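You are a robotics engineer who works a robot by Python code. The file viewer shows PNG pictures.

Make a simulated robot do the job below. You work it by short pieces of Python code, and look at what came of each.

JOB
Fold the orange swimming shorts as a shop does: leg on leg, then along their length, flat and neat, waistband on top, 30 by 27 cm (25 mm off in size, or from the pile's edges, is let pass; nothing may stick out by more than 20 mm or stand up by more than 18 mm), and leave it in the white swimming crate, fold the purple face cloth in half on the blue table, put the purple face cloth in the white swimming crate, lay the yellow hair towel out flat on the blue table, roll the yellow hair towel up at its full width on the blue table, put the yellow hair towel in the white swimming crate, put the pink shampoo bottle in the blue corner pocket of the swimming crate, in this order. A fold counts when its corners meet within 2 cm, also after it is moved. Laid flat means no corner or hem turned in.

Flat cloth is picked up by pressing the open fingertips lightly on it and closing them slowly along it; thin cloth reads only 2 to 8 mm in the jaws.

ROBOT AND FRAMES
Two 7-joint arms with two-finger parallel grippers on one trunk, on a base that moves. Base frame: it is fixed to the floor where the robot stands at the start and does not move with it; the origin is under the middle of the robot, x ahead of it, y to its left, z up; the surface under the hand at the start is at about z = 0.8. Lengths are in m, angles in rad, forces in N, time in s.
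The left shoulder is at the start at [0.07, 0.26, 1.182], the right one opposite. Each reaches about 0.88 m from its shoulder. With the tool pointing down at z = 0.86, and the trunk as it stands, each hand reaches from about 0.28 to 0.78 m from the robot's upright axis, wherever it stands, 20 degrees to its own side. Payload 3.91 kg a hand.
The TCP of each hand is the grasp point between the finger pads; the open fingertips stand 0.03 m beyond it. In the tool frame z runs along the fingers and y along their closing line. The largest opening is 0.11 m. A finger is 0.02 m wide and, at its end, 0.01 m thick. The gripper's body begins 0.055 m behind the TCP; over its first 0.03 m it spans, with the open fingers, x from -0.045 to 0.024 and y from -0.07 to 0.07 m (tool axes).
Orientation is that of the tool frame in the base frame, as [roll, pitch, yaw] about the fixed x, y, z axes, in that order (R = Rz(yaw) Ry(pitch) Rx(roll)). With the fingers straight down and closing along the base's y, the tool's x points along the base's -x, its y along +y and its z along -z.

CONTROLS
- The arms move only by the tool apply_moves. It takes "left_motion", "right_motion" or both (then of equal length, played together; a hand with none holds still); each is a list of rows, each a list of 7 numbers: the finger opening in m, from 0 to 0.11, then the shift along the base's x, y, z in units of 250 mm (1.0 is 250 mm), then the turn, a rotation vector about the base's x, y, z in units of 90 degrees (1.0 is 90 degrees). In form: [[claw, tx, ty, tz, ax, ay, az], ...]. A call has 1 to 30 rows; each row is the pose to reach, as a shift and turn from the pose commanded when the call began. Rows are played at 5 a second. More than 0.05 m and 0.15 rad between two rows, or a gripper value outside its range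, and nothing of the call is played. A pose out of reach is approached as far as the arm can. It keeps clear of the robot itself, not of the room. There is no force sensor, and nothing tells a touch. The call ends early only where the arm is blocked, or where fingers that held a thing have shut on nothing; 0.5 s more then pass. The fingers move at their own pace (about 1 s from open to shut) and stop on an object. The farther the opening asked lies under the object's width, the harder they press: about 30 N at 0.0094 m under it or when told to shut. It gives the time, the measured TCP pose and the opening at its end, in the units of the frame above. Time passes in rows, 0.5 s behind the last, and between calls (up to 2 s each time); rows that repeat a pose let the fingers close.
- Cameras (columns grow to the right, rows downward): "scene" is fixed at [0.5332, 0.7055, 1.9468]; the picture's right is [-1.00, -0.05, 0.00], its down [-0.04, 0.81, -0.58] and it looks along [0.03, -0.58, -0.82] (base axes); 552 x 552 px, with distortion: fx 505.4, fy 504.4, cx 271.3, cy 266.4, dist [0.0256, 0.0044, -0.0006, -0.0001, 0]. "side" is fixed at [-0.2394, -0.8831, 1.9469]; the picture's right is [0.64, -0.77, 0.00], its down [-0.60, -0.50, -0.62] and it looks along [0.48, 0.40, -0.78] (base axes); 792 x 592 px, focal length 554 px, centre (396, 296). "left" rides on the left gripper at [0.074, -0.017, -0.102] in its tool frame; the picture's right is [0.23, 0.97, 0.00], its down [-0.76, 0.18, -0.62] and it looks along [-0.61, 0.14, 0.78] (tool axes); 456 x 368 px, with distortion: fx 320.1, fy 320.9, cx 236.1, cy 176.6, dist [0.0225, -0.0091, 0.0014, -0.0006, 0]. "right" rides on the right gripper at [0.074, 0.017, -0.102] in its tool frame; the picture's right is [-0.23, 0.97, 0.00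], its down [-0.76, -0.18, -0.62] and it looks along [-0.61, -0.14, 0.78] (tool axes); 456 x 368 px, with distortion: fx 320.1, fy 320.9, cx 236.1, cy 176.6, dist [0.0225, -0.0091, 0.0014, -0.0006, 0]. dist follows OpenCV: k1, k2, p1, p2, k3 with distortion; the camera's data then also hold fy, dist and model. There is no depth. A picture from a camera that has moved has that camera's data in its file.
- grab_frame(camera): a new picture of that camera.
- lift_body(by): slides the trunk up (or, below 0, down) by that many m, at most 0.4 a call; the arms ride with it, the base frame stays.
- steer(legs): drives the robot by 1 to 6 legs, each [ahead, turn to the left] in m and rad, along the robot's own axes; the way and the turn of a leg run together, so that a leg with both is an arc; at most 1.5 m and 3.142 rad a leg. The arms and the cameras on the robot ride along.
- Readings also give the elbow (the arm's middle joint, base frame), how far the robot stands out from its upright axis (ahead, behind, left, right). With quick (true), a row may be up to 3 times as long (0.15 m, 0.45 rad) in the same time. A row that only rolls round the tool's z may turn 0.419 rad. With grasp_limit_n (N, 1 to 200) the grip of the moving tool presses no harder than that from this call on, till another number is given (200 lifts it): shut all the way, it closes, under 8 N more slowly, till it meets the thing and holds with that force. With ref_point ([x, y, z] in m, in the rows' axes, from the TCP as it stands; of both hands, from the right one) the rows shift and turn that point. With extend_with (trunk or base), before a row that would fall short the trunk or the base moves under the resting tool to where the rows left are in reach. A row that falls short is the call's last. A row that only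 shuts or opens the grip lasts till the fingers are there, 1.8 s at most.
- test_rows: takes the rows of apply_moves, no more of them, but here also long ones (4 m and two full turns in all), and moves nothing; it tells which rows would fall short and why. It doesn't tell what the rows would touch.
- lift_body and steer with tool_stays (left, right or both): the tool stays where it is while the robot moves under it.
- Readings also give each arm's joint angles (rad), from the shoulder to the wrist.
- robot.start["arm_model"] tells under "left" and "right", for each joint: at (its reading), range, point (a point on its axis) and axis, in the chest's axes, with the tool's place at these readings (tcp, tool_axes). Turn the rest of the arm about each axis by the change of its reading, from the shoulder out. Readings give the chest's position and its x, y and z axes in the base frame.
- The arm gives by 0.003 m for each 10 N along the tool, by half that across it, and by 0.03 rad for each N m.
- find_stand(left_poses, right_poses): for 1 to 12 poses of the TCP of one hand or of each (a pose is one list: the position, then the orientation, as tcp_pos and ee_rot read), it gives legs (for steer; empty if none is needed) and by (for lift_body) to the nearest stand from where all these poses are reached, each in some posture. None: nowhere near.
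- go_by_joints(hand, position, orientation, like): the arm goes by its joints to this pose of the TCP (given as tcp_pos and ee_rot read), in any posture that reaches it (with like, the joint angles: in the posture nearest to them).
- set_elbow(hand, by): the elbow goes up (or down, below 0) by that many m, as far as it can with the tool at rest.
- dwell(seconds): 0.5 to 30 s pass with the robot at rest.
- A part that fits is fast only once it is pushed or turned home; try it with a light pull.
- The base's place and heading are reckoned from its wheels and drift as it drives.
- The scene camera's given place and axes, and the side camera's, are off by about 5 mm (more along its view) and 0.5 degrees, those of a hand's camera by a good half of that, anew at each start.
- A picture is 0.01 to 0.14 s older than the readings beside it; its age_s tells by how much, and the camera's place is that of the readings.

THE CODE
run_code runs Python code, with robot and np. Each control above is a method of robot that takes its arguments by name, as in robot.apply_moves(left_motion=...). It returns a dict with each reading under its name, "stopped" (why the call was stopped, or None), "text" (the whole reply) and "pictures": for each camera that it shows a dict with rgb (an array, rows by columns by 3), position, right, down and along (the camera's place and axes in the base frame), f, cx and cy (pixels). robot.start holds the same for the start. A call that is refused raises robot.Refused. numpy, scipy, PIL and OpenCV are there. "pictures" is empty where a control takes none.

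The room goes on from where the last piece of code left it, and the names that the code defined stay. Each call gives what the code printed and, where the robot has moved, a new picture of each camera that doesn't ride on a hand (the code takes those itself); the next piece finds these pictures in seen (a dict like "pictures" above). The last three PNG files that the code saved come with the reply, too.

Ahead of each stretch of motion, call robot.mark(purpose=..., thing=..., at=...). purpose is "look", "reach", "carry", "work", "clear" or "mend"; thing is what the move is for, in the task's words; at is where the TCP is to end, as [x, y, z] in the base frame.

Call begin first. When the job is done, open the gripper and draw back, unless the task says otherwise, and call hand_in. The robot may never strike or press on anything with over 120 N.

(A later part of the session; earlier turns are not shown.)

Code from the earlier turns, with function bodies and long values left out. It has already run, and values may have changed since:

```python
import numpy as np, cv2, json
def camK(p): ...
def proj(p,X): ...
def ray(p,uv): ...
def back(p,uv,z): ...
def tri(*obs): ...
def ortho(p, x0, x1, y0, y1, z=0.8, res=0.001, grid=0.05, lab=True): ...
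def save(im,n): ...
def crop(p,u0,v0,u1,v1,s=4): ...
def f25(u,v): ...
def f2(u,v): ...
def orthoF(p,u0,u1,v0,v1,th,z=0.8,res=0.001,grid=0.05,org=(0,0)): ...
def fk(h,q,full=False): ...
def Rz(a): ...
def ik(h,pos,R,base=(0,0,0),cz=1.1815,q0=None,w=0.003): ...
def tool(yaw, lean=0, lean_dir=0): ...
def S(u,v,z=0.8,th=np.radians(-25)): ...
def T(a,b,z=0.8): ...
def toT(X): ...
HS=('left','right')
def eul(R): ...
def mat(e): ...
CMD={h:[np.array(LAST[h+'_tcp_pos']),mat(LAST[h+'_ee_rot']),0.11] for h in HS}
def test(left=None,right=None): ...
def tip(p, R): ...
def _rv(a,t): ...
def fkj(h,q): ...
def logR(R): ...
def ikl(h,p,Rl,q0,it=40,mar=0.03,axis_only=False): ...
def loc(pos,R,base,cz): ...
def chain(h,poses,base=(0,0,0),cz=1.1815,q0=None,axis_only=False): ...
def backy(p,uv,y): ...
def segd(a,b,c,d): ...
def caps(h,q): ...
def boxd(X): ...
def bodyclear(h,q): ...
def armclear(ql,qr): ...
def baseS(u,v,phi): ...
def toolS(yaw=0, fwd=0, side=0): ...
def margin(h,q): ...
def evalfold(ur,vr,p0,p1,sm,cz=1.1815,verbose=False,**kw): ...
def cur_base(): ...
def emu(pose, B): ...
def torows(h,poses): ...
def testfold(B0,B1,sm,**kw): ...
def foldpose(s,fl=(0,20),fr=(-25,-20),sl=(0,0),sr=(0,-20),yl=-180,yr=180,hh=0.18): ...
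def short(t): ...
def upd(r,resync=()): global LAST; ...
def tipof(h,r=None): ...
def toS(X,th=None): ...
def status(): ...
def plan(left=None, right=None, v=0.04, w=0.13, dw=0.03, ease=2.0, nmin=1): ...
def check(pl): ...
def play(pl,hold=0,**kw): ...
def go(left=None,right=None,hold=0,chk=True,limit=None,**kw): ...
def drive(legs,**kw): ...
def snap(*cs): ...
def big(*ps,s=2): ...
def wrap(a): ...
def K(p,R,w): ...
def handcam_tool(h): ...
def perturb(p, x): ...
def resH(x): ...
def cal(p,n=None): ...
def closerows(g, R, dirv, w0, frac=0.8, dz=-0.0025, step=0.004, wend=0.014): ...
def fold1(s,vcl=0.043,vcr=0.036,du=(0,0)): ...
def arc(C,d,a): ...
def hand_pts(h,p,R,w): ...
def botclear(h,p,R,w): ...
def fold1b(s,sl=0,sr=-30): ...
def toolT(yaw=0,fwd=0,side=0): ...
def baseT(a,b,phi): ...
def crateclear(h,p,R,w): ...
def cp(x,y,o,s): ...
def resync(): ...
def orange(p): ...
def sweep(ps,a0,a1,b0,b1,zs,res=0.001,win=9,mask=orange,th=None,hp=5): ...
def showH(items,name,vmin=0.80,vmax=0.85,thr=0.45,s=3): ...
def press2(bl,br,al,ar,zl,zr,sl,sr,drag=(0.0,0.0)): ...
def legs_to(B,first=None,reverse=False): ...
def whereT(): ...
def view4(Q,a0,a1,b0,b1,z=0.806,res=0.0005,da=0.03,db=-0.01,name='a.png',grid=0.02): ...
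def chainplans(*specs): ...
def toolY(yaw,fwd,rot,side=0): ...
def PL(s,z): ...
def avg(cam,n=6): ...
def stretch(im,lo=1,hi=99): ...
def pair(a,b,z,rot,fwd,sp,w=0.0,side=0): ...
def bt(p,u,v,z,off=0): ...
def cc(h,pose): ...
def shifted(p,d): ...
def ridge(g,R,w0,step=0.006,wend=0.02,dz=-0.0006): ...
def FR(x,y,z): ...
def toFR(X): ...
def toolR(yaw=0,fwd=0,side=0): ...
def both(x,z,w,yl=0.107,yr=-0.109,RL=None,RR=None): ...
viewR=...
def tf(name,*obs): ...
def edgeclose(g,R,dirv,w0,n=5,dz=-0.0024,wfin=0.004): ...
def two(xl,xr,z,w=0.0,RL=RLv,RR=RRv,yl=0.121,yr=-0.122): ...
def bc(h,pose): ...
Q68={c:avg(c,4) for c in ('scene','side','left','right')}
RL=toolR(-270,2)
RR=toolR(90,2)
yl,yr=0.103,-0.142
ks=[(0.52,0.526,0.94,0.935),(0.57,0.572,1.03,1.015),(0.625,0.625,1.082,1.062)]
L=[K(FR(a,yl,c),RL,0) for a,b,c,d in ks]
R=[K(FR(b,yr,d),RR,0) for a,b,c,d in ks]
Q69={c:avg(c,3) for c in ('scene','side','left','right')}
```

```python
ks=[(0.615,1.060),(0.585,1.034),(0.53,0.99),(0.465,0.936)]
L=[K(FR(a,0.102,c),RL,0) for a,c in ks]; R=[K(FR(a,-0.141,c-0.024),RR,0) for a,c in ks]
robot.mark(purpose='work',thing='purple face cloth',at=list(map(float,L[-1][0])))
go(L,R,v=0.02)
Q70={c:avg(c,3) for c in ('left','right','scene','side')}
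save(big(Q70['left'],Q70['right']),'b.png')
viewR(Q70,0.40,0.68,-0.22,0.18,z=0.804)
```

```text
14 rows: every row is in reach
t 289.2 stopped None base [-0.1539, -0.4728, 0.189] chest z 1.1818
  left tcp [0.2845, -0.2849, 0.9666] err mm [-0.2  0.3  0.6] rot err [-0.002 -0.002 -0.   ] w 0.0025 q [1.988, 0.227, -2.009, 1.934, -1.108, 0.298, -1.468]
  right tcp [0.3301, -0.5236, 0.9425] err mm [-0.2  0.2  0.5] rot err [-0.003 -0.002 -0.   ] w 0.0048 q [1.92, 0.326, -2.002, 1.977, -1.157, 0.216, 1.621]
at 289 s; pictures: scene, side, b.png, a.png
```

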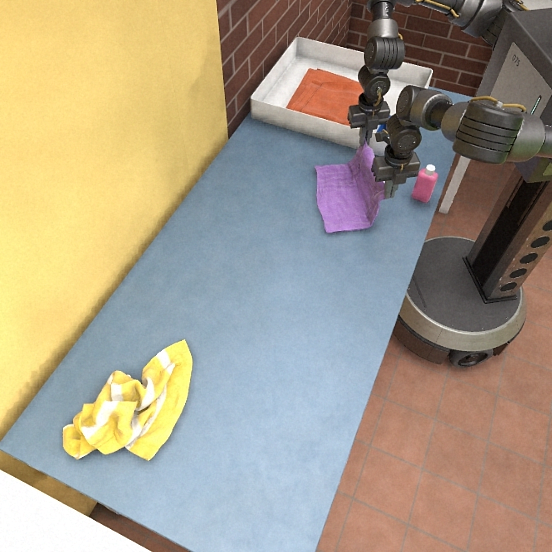

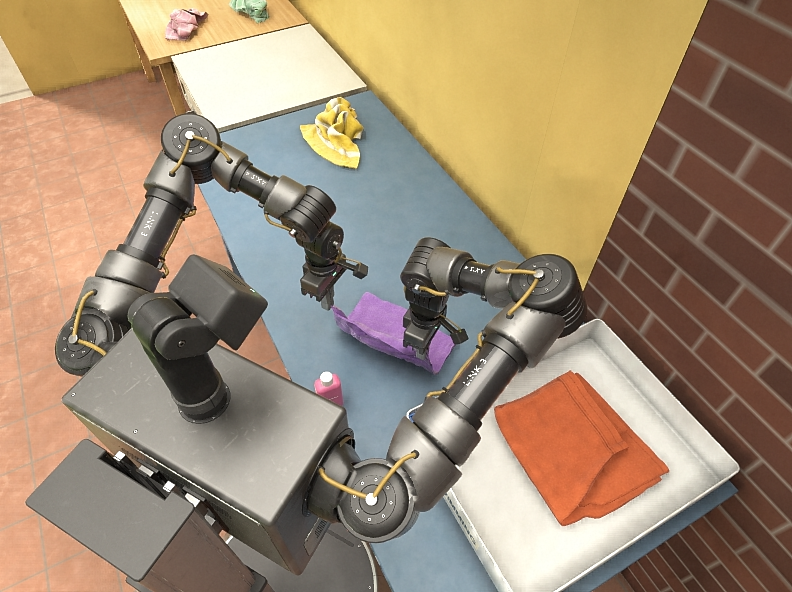

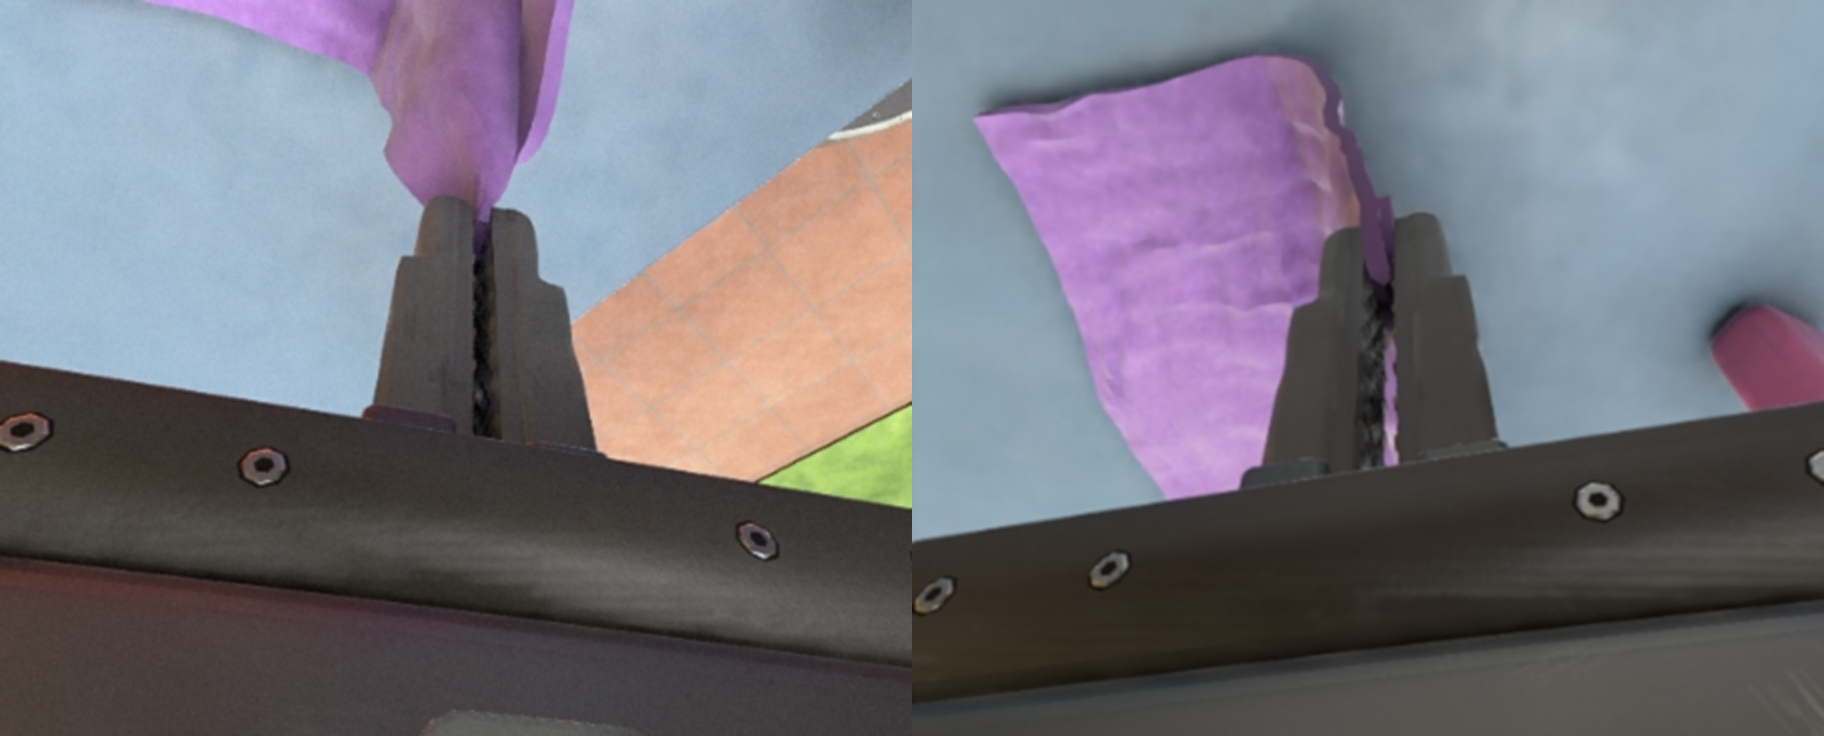

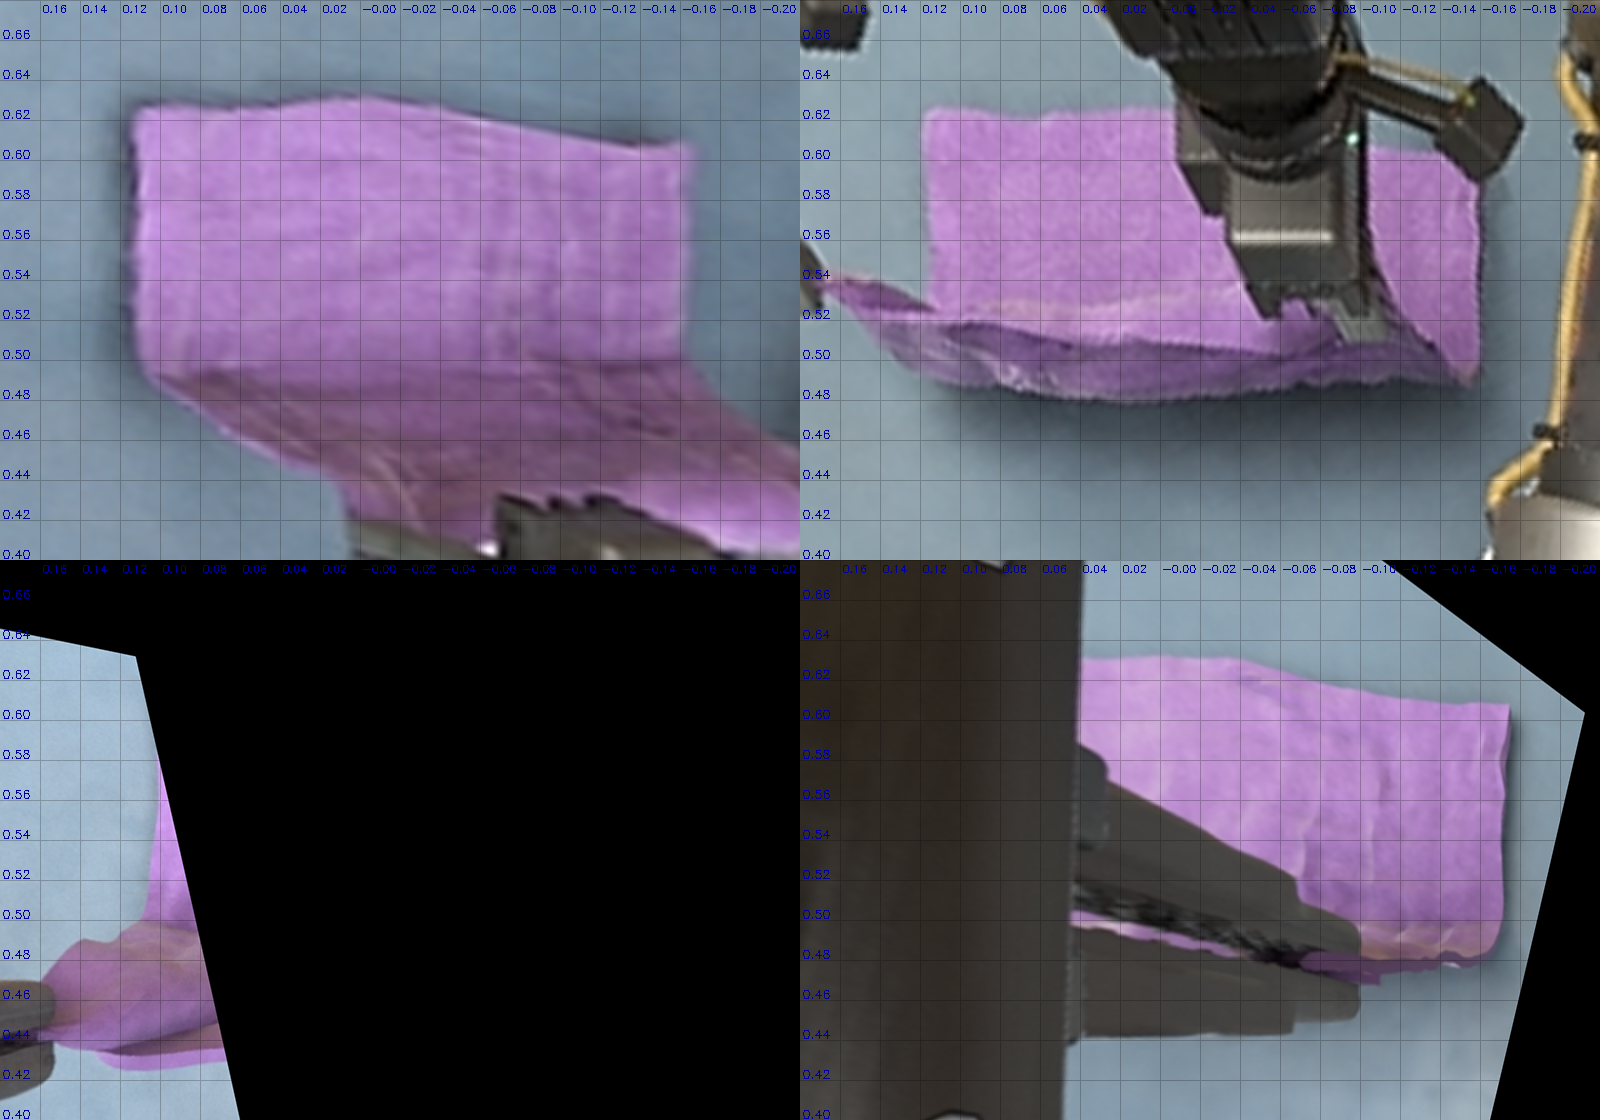

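```python
kl=[(0.51,0.103,0.917,6),(0.56,0.104,0.888,12),(0.595,0.105,0.853,16),(0.612,0.106,0.820,18)]
kr=[(0.497,-0.143,0.893),(0.53,-0.145,0.868),(0.553,-0.147,0.843),(0.565,-0.148,0.820)]
L=[K(FR(x,y,z),toolR(-270,f),0) for x,y,z,f in kl]; R=[K(FR(*p),toolR(90,k[3]),0) for p,k in zip(kr,kl)]
robot.mark(purpose='work',thing='purple face cloth',at=list(map(float,L[-1][0])))
go(L,R,v=0.022,w=0.08)
Q71={c:avg(c,3) for c in ('left','right','scene','side')}
save(big(Q71['left'],Q71['right']),'b.png')
viewR(Q71,0.42,0.70,-0.22,0.18,z=0.807)
```

```text
12 rows: left hand would fall short: row 11, 12 (row 11: joint 3 at its end ; short by 0.009 m and 0.017 rad; another posture of the arm reaches the last pose)
not played
at 289 s; pictures: scene, side, b.png, a.png
```

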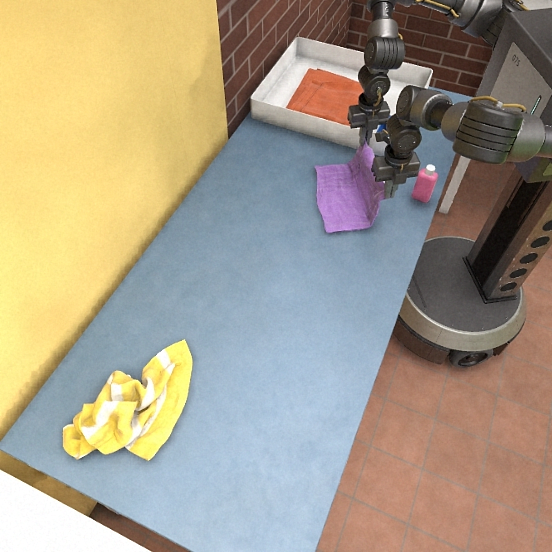

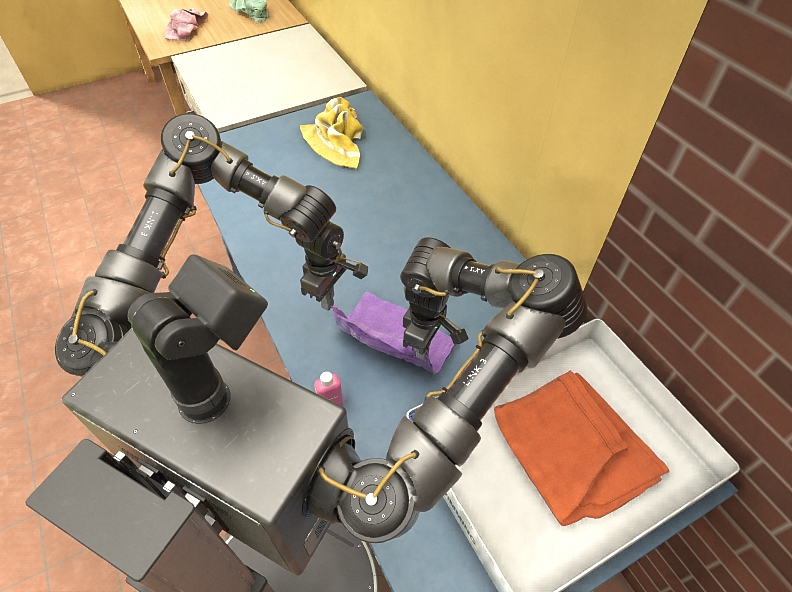

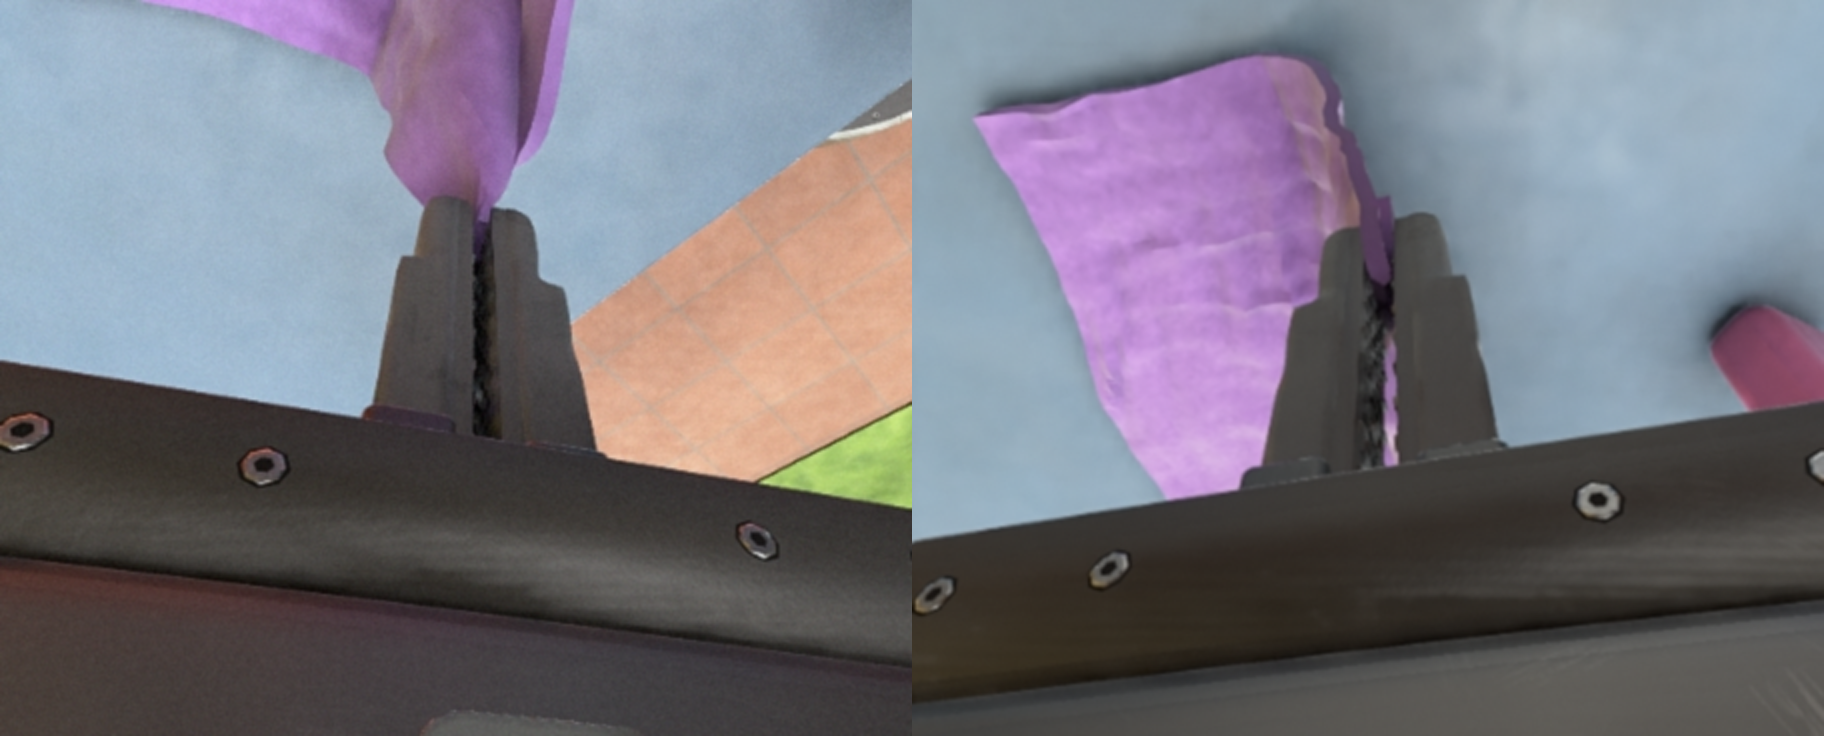

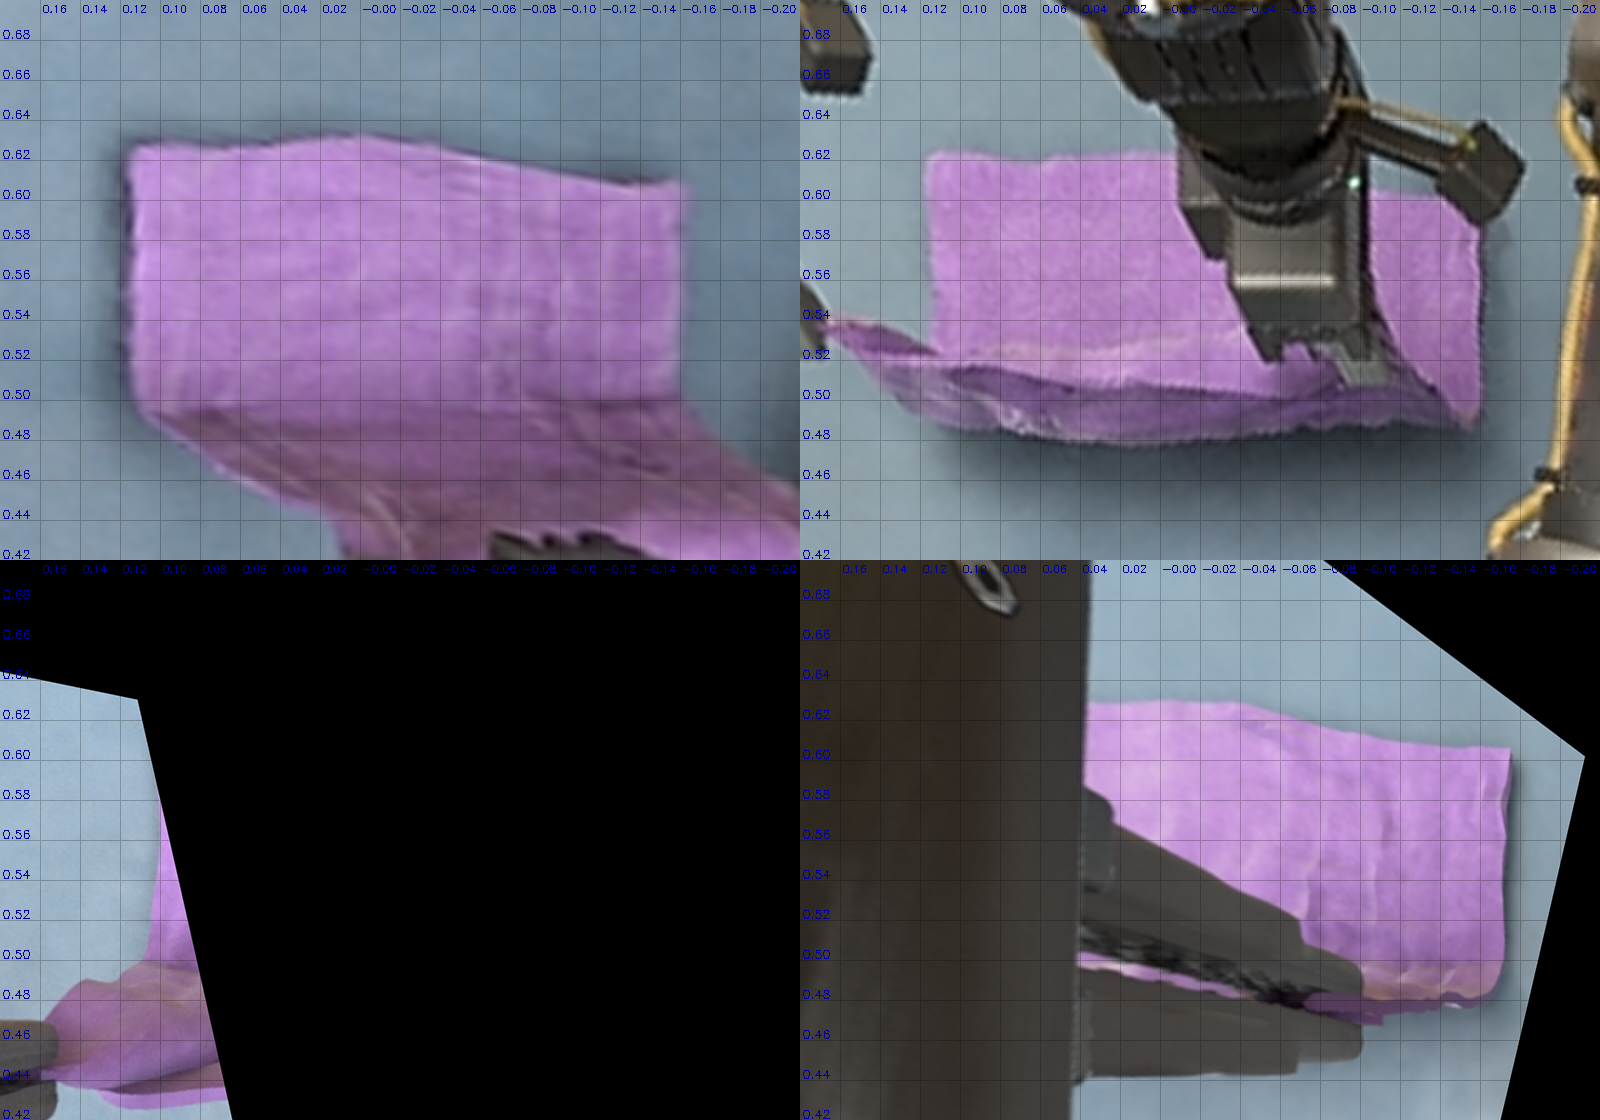

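```python
kl=[(0.51,0.103,0.917,4),(0.56,0.104,0.888,6),(0.595,0.105,0.853,8),(0.612,0.106,0.820,9)]
kr=[(0.497,-0.143,0.893,6),(0.53,-0.145,0.868,12),(0.553,-0.147,0.843,16),(0.565,-0.148,0.820,18)]
L=[K(FR(x,y,z),toolR(-270,f),0) for x,y,z,f in kl]; R=[K(FR(x,y,z),toolR(90,f),0) for x,y,z,f in kr]
robot.mark(purpose='work',thing='purple face cloth',at=list(map(float,L[-1][0])))
if go(L,R,v=0.022,w=0.08):
    Q71={c:avg(c,3) for c in ('left','right','scene','side')}
    save(big(Q71['left'],Q71['right']),'b.png')
    viewR(Q71,0.42,0.70,-0.22,0.18,z=0.807)
```

```text
11 rows: every row is in reach
t 292.1 stopped None base [-0.1539, -0.4729, 0.189] chest z 1.1818
  left tcp [0.4316, -0.2525, 0.8502] err mm [-0.3  0.3  0.6] rot err [-0.001 -0.004 -0.002] w 0.0025 q [1.66, -0.059, -2.272, 0.892, -1.129, 0.627, -2.14]
  right tcp [0.4377, -0.5095, 0.8493] err mm [-0.3  0.8  0.8] rot err [ 0.003 -0.005 -0.002] w 0.0048 q [1.688, 0.051, -2.293, 1.066, -1.145, 0.703, 1.016]
at 292 s; pictures: scene, side, b.png, a.png
```

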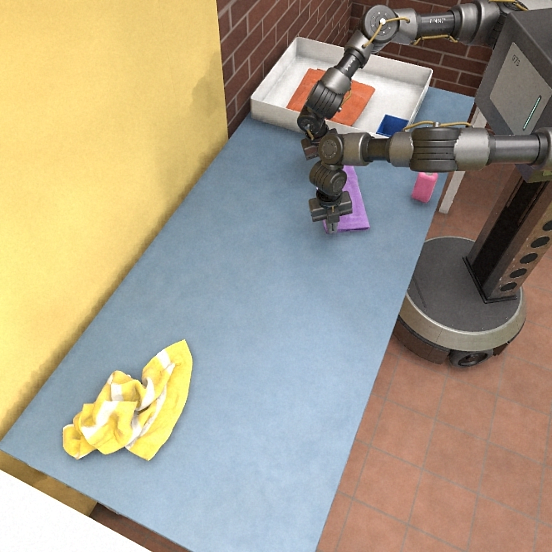

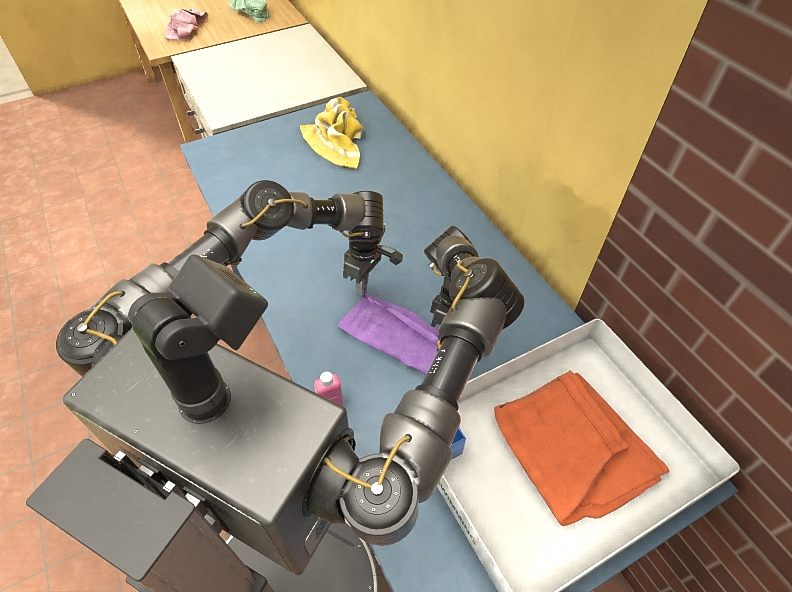

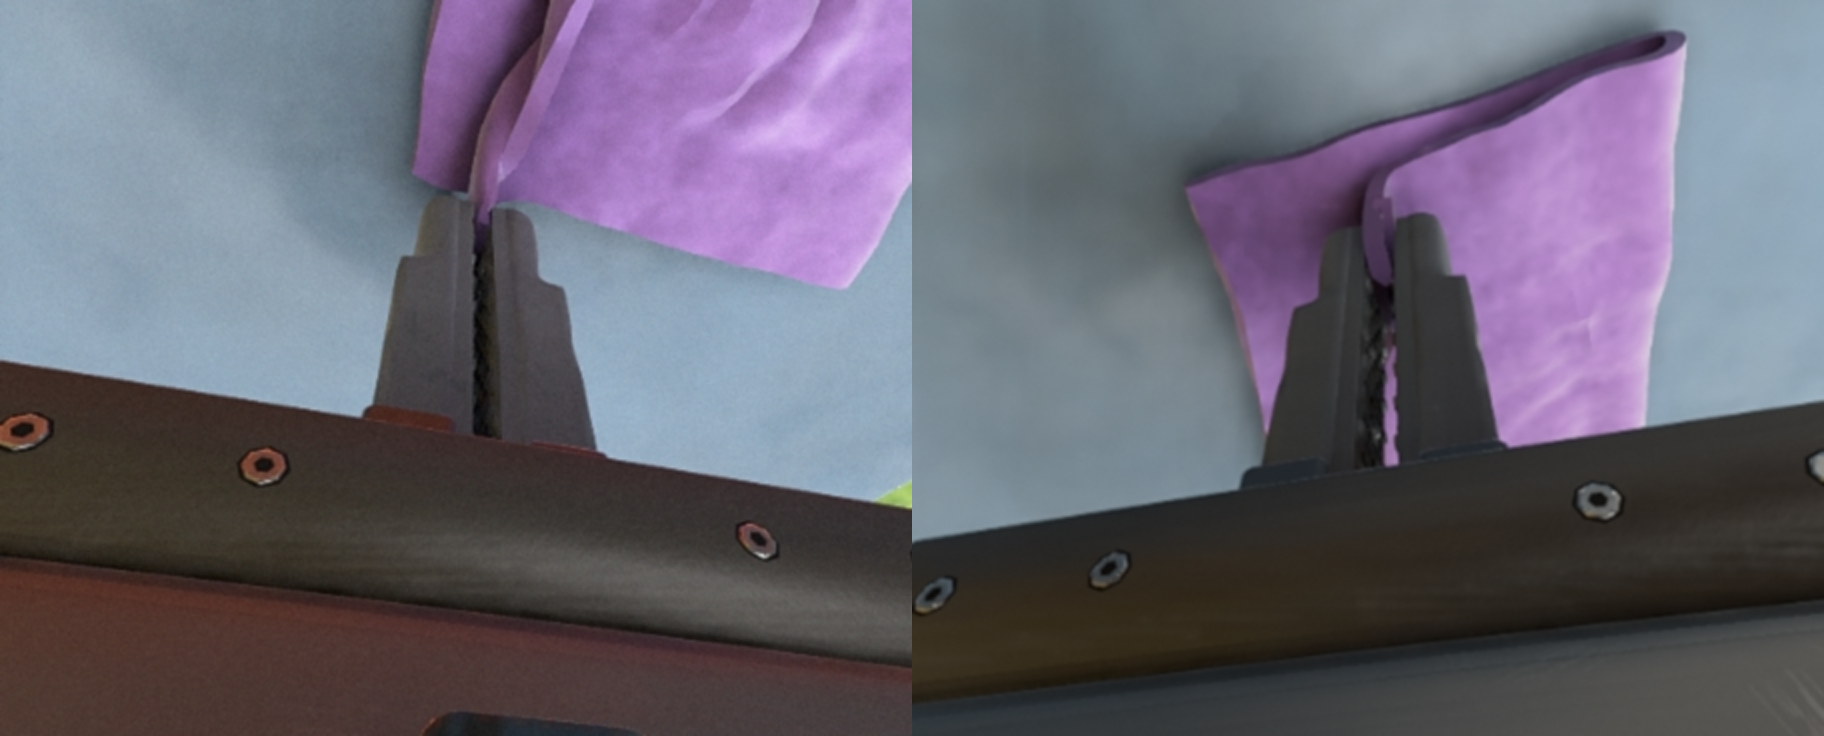

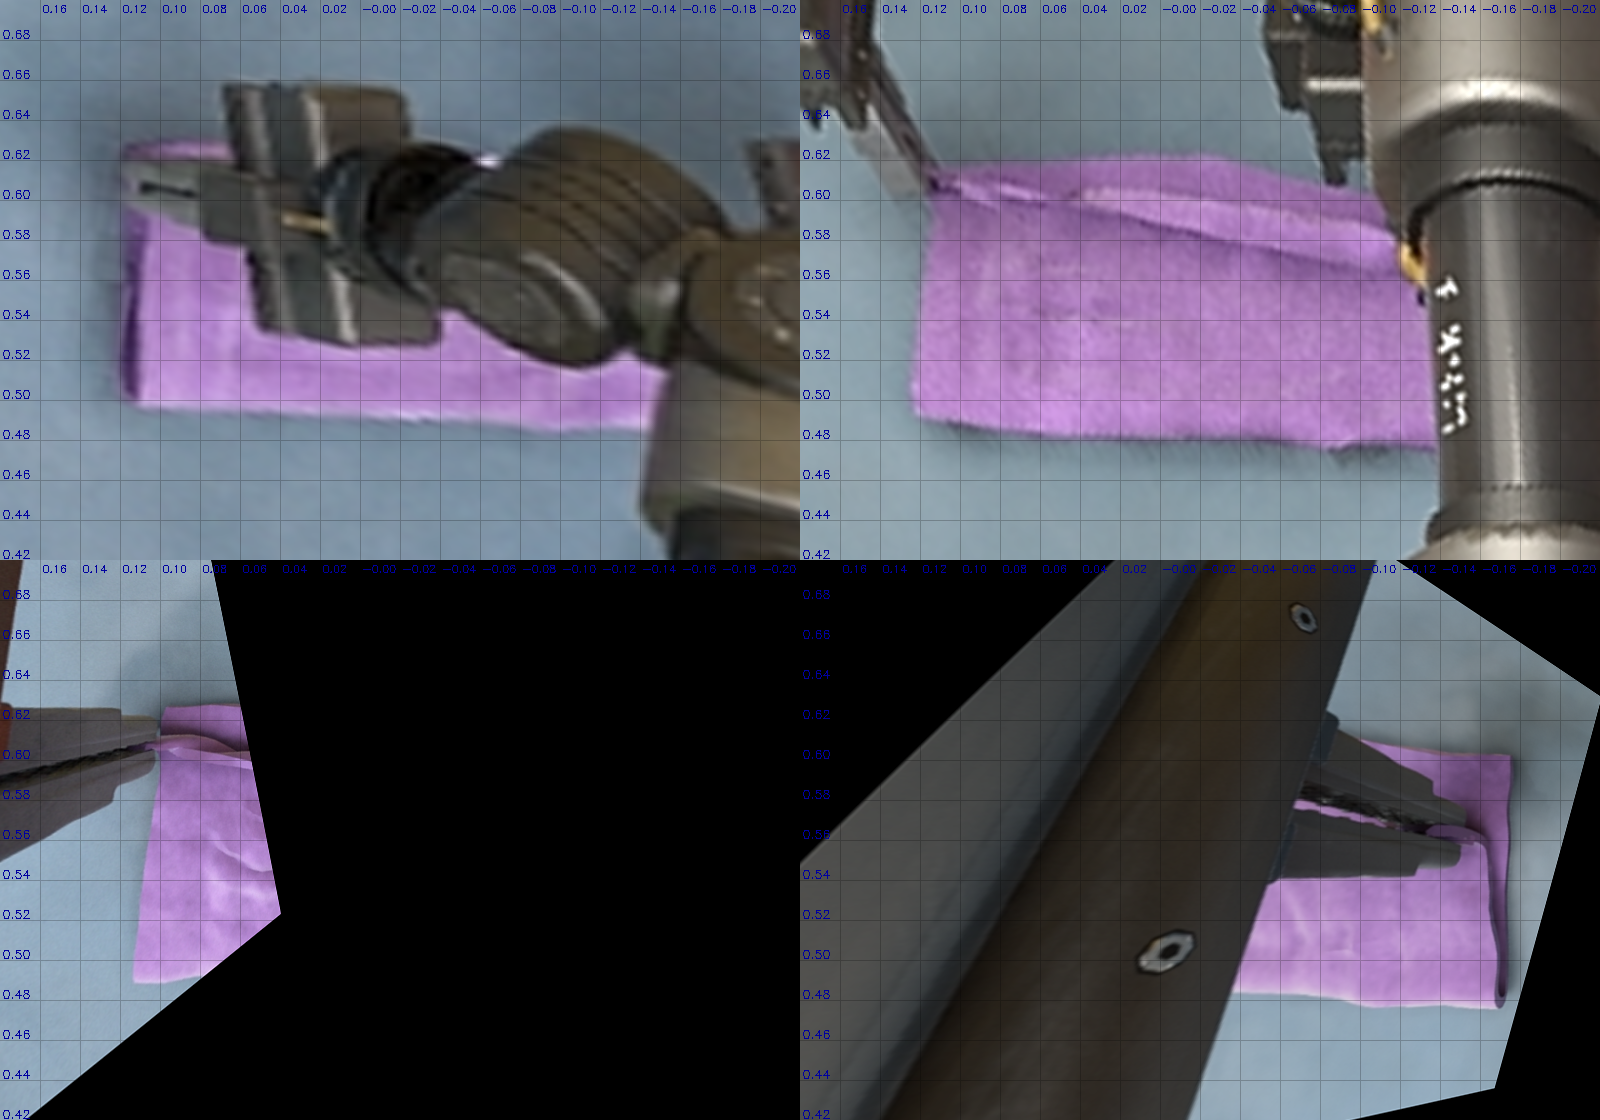

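```python
L=[K(FR(0.612,0.101,0.819),toolR(-270,8),0.0),K(FR(0.629,0.101,0.819),toolR(-270,4),0.038)]
R=[K(FR(0.566,-0.155,0.819),toolR(90,15),0.0),K(FR(0.593,-0.155,0.819),toolR(90,4),0.058)]
robot.mark(purpose='clear',thing='purple face cloth',at=list(map(float,L[-1][0])))
pl=chainplans((L[:1],R[:1],dict(v=0.01,ease=1)),(L[1:],R[1:],dict(v=0.01,w=0.06,dw=0.015,ease=1)))
if check(pl):
    play(pl)
    Q72={c:avg(c,3) for c in ('left','right','scene','side')}
    save(big(Q72['left'],Q72['right']),'b.png')
    viewR(Q72,0.42,0.70,-0.22,0.18,z=0.807)
```

```text
7 rows: every row is in reach
t 293.9 stopped None base [-0.1539, -0.4728, 0.189] chest z 1.1819
  left tcp [0.4471, -0.2548, 0.8489] err mm [ 0.1  0.3 -0. ] rot err [-0.003  0.001 -0.002] w 0.0384 q [1.66, -0.051, -2.25, 0.909, -1.089, 0.538, -2.108]
  right tcp [0.4592, -0.5126, 0.8494] err mm [-0.5  0.7  0.5] rot err [ 0.    -0.001  0.003] w 0.058 q [1.717, 0.166, -2.199, 1.279, -1.052, 0.367, 1.143]
at 294 s; pictures: scene, side, b.png, a.png
```

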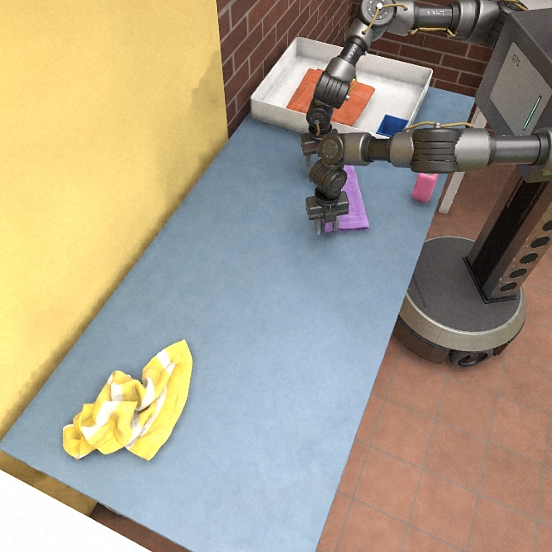

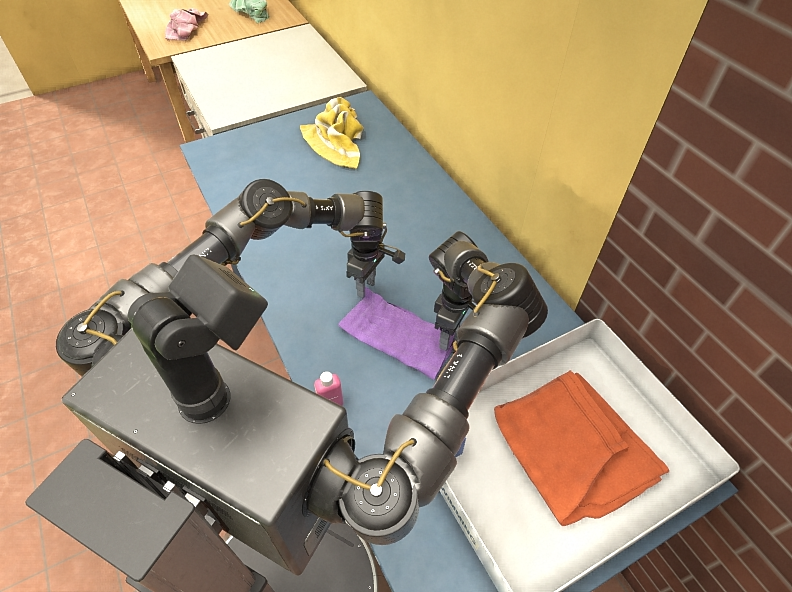

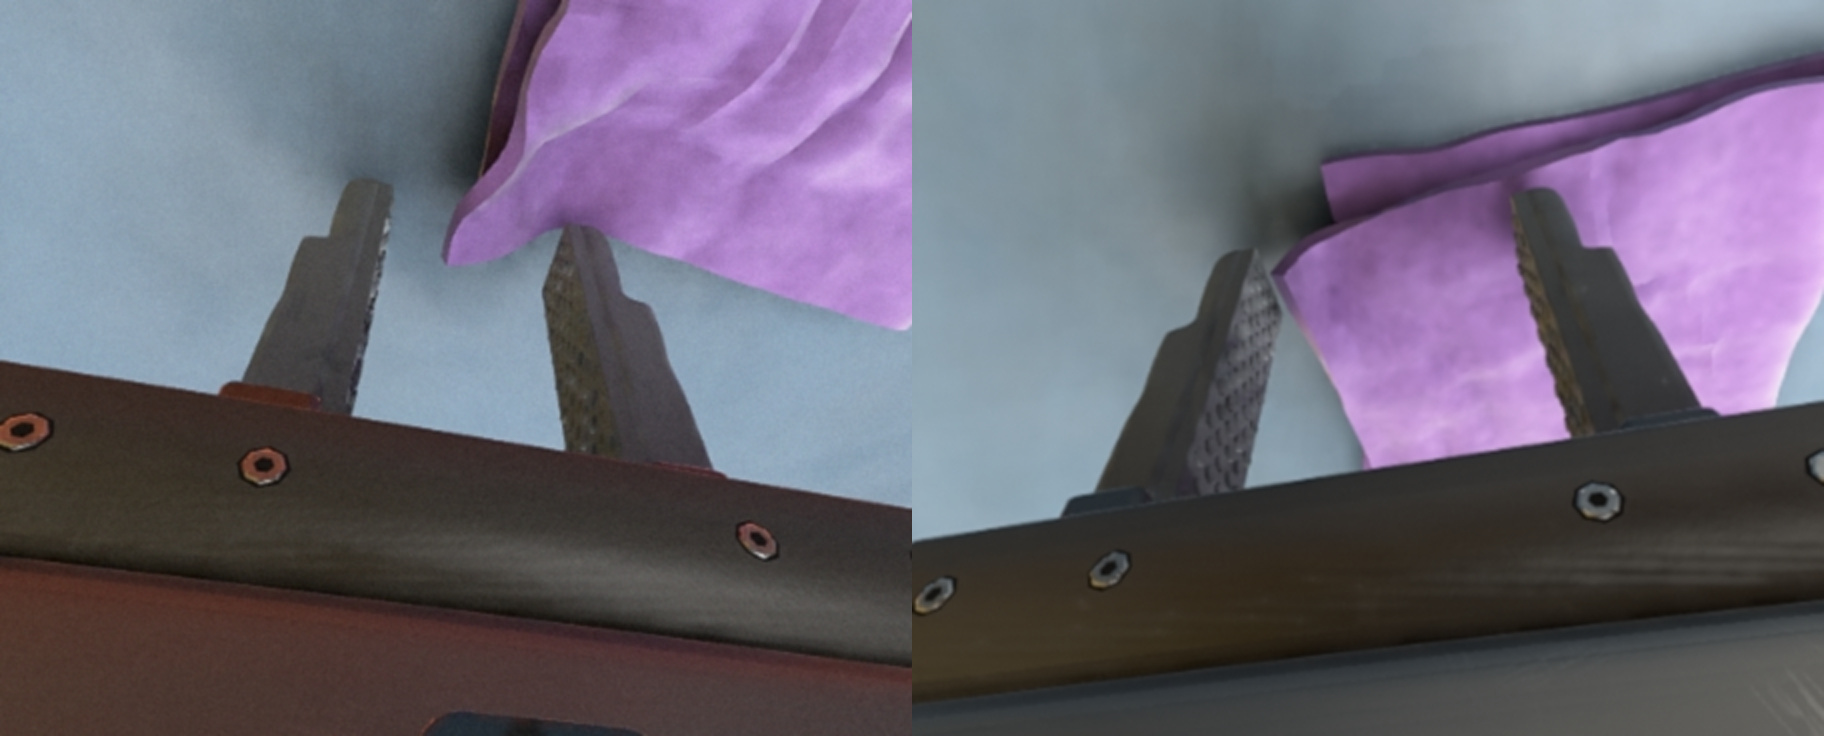

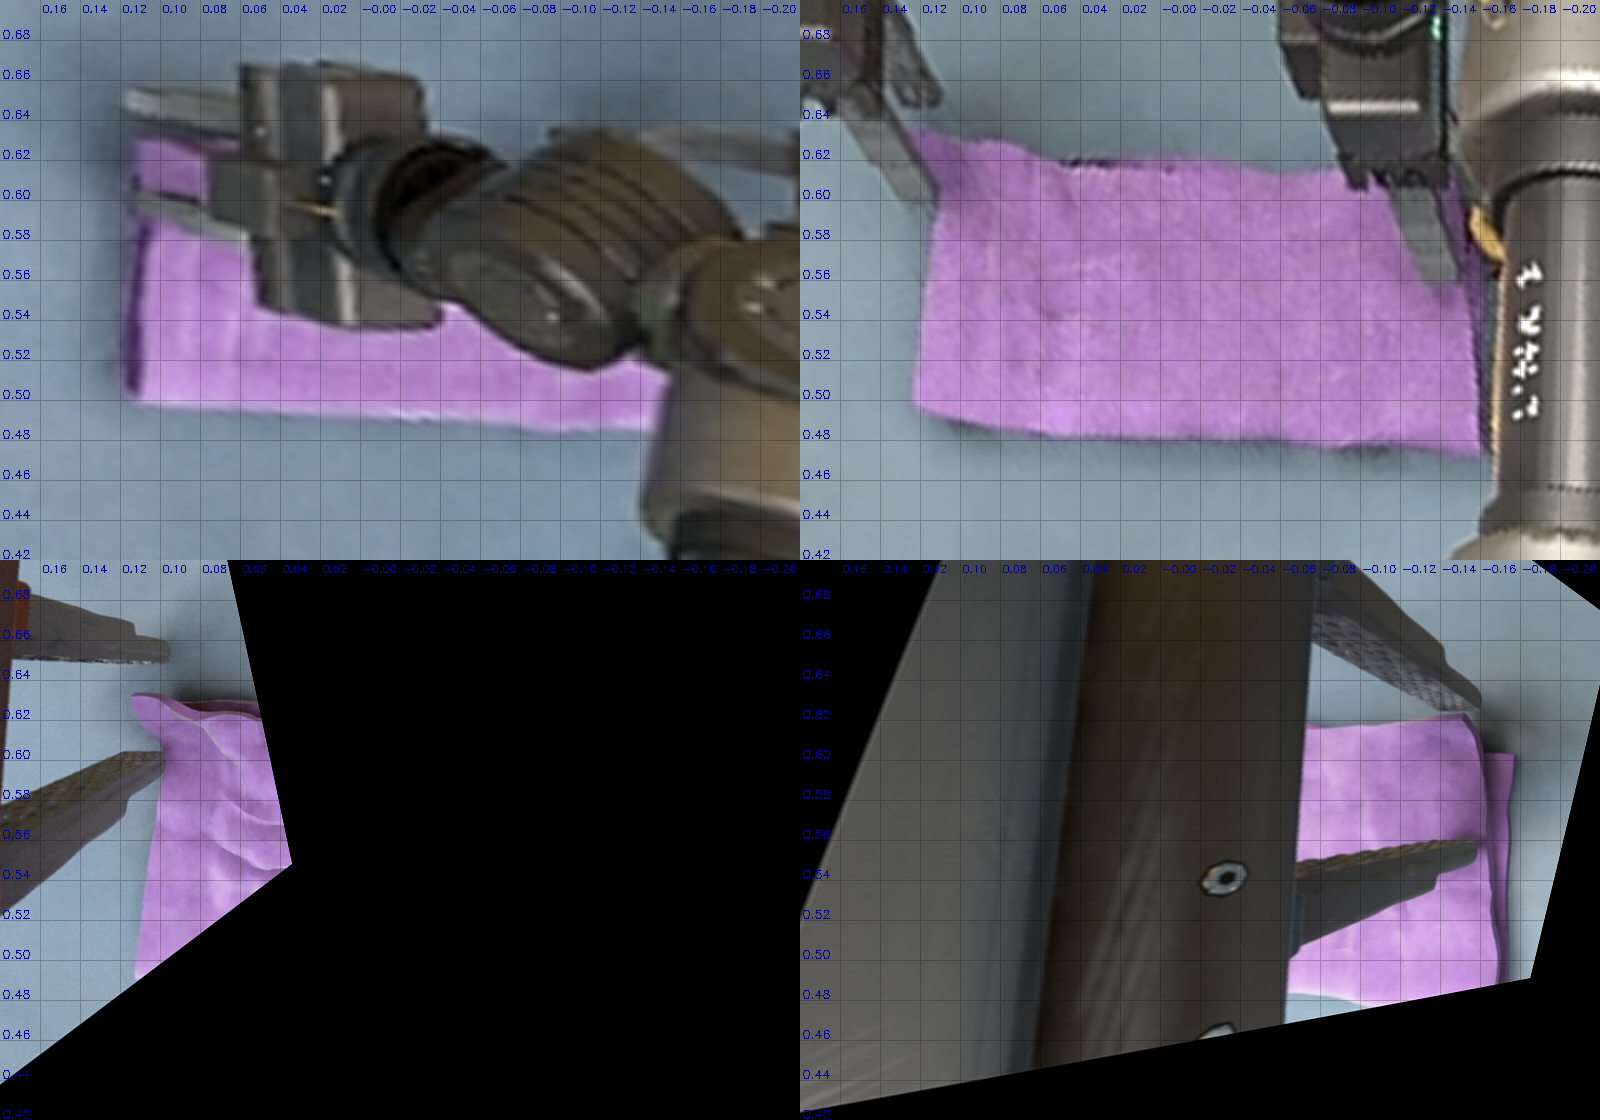

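```python
L=[K(FR(0.625,0.095,0.865),toolR(-270,4),0.04)]
R=[K(FR(0.598,-0.150,0.865),toolR(90,4),0.058)]
robot.mark(purpose='clear',thing='purple face cloth',at=list(map(float,L[-1][0])))
go(L,R,v=0.02,ease=1.5)
Q73={c:avg(c,4) for c in ('left','right','scene','side')}
save(big(Q73['left'],Q73['right']),'b.png')
viewR(Q73,0.42,0.70,-0.22,0.18,z=0.807)
save(np.hstack([crop(Q73['scene'],290,130,400,260,6),crop(Q73['side'],325,270,475,400,6)]),'c.png')
```

```text
4 rows: every row is in reach
t 295.2 stopped None base [-0.1539, -0.4728, 0.189] chest z 1.1818
  left tcp [0.4437, -0.2611, 0.895] err mm [-0.5  0.6  0.1] rot err [-0.003  0.001 -0.002] w 0.0384 q [1.749, -0.033, -2.208, 0.99, -1.141, 0.555, -2.084]
  right tcp [0.4632, -0.507, 0.8951] err mm [-0.5  0.4  0.2] rot err [ 0.    -0.001  0.003] w 0.058 q [1.792, 0.162, -2.168, 1.288, -1.114, 0.424, 1.136]
at 295 s; pictures: scene, side, b.png, a.png, c.png
```

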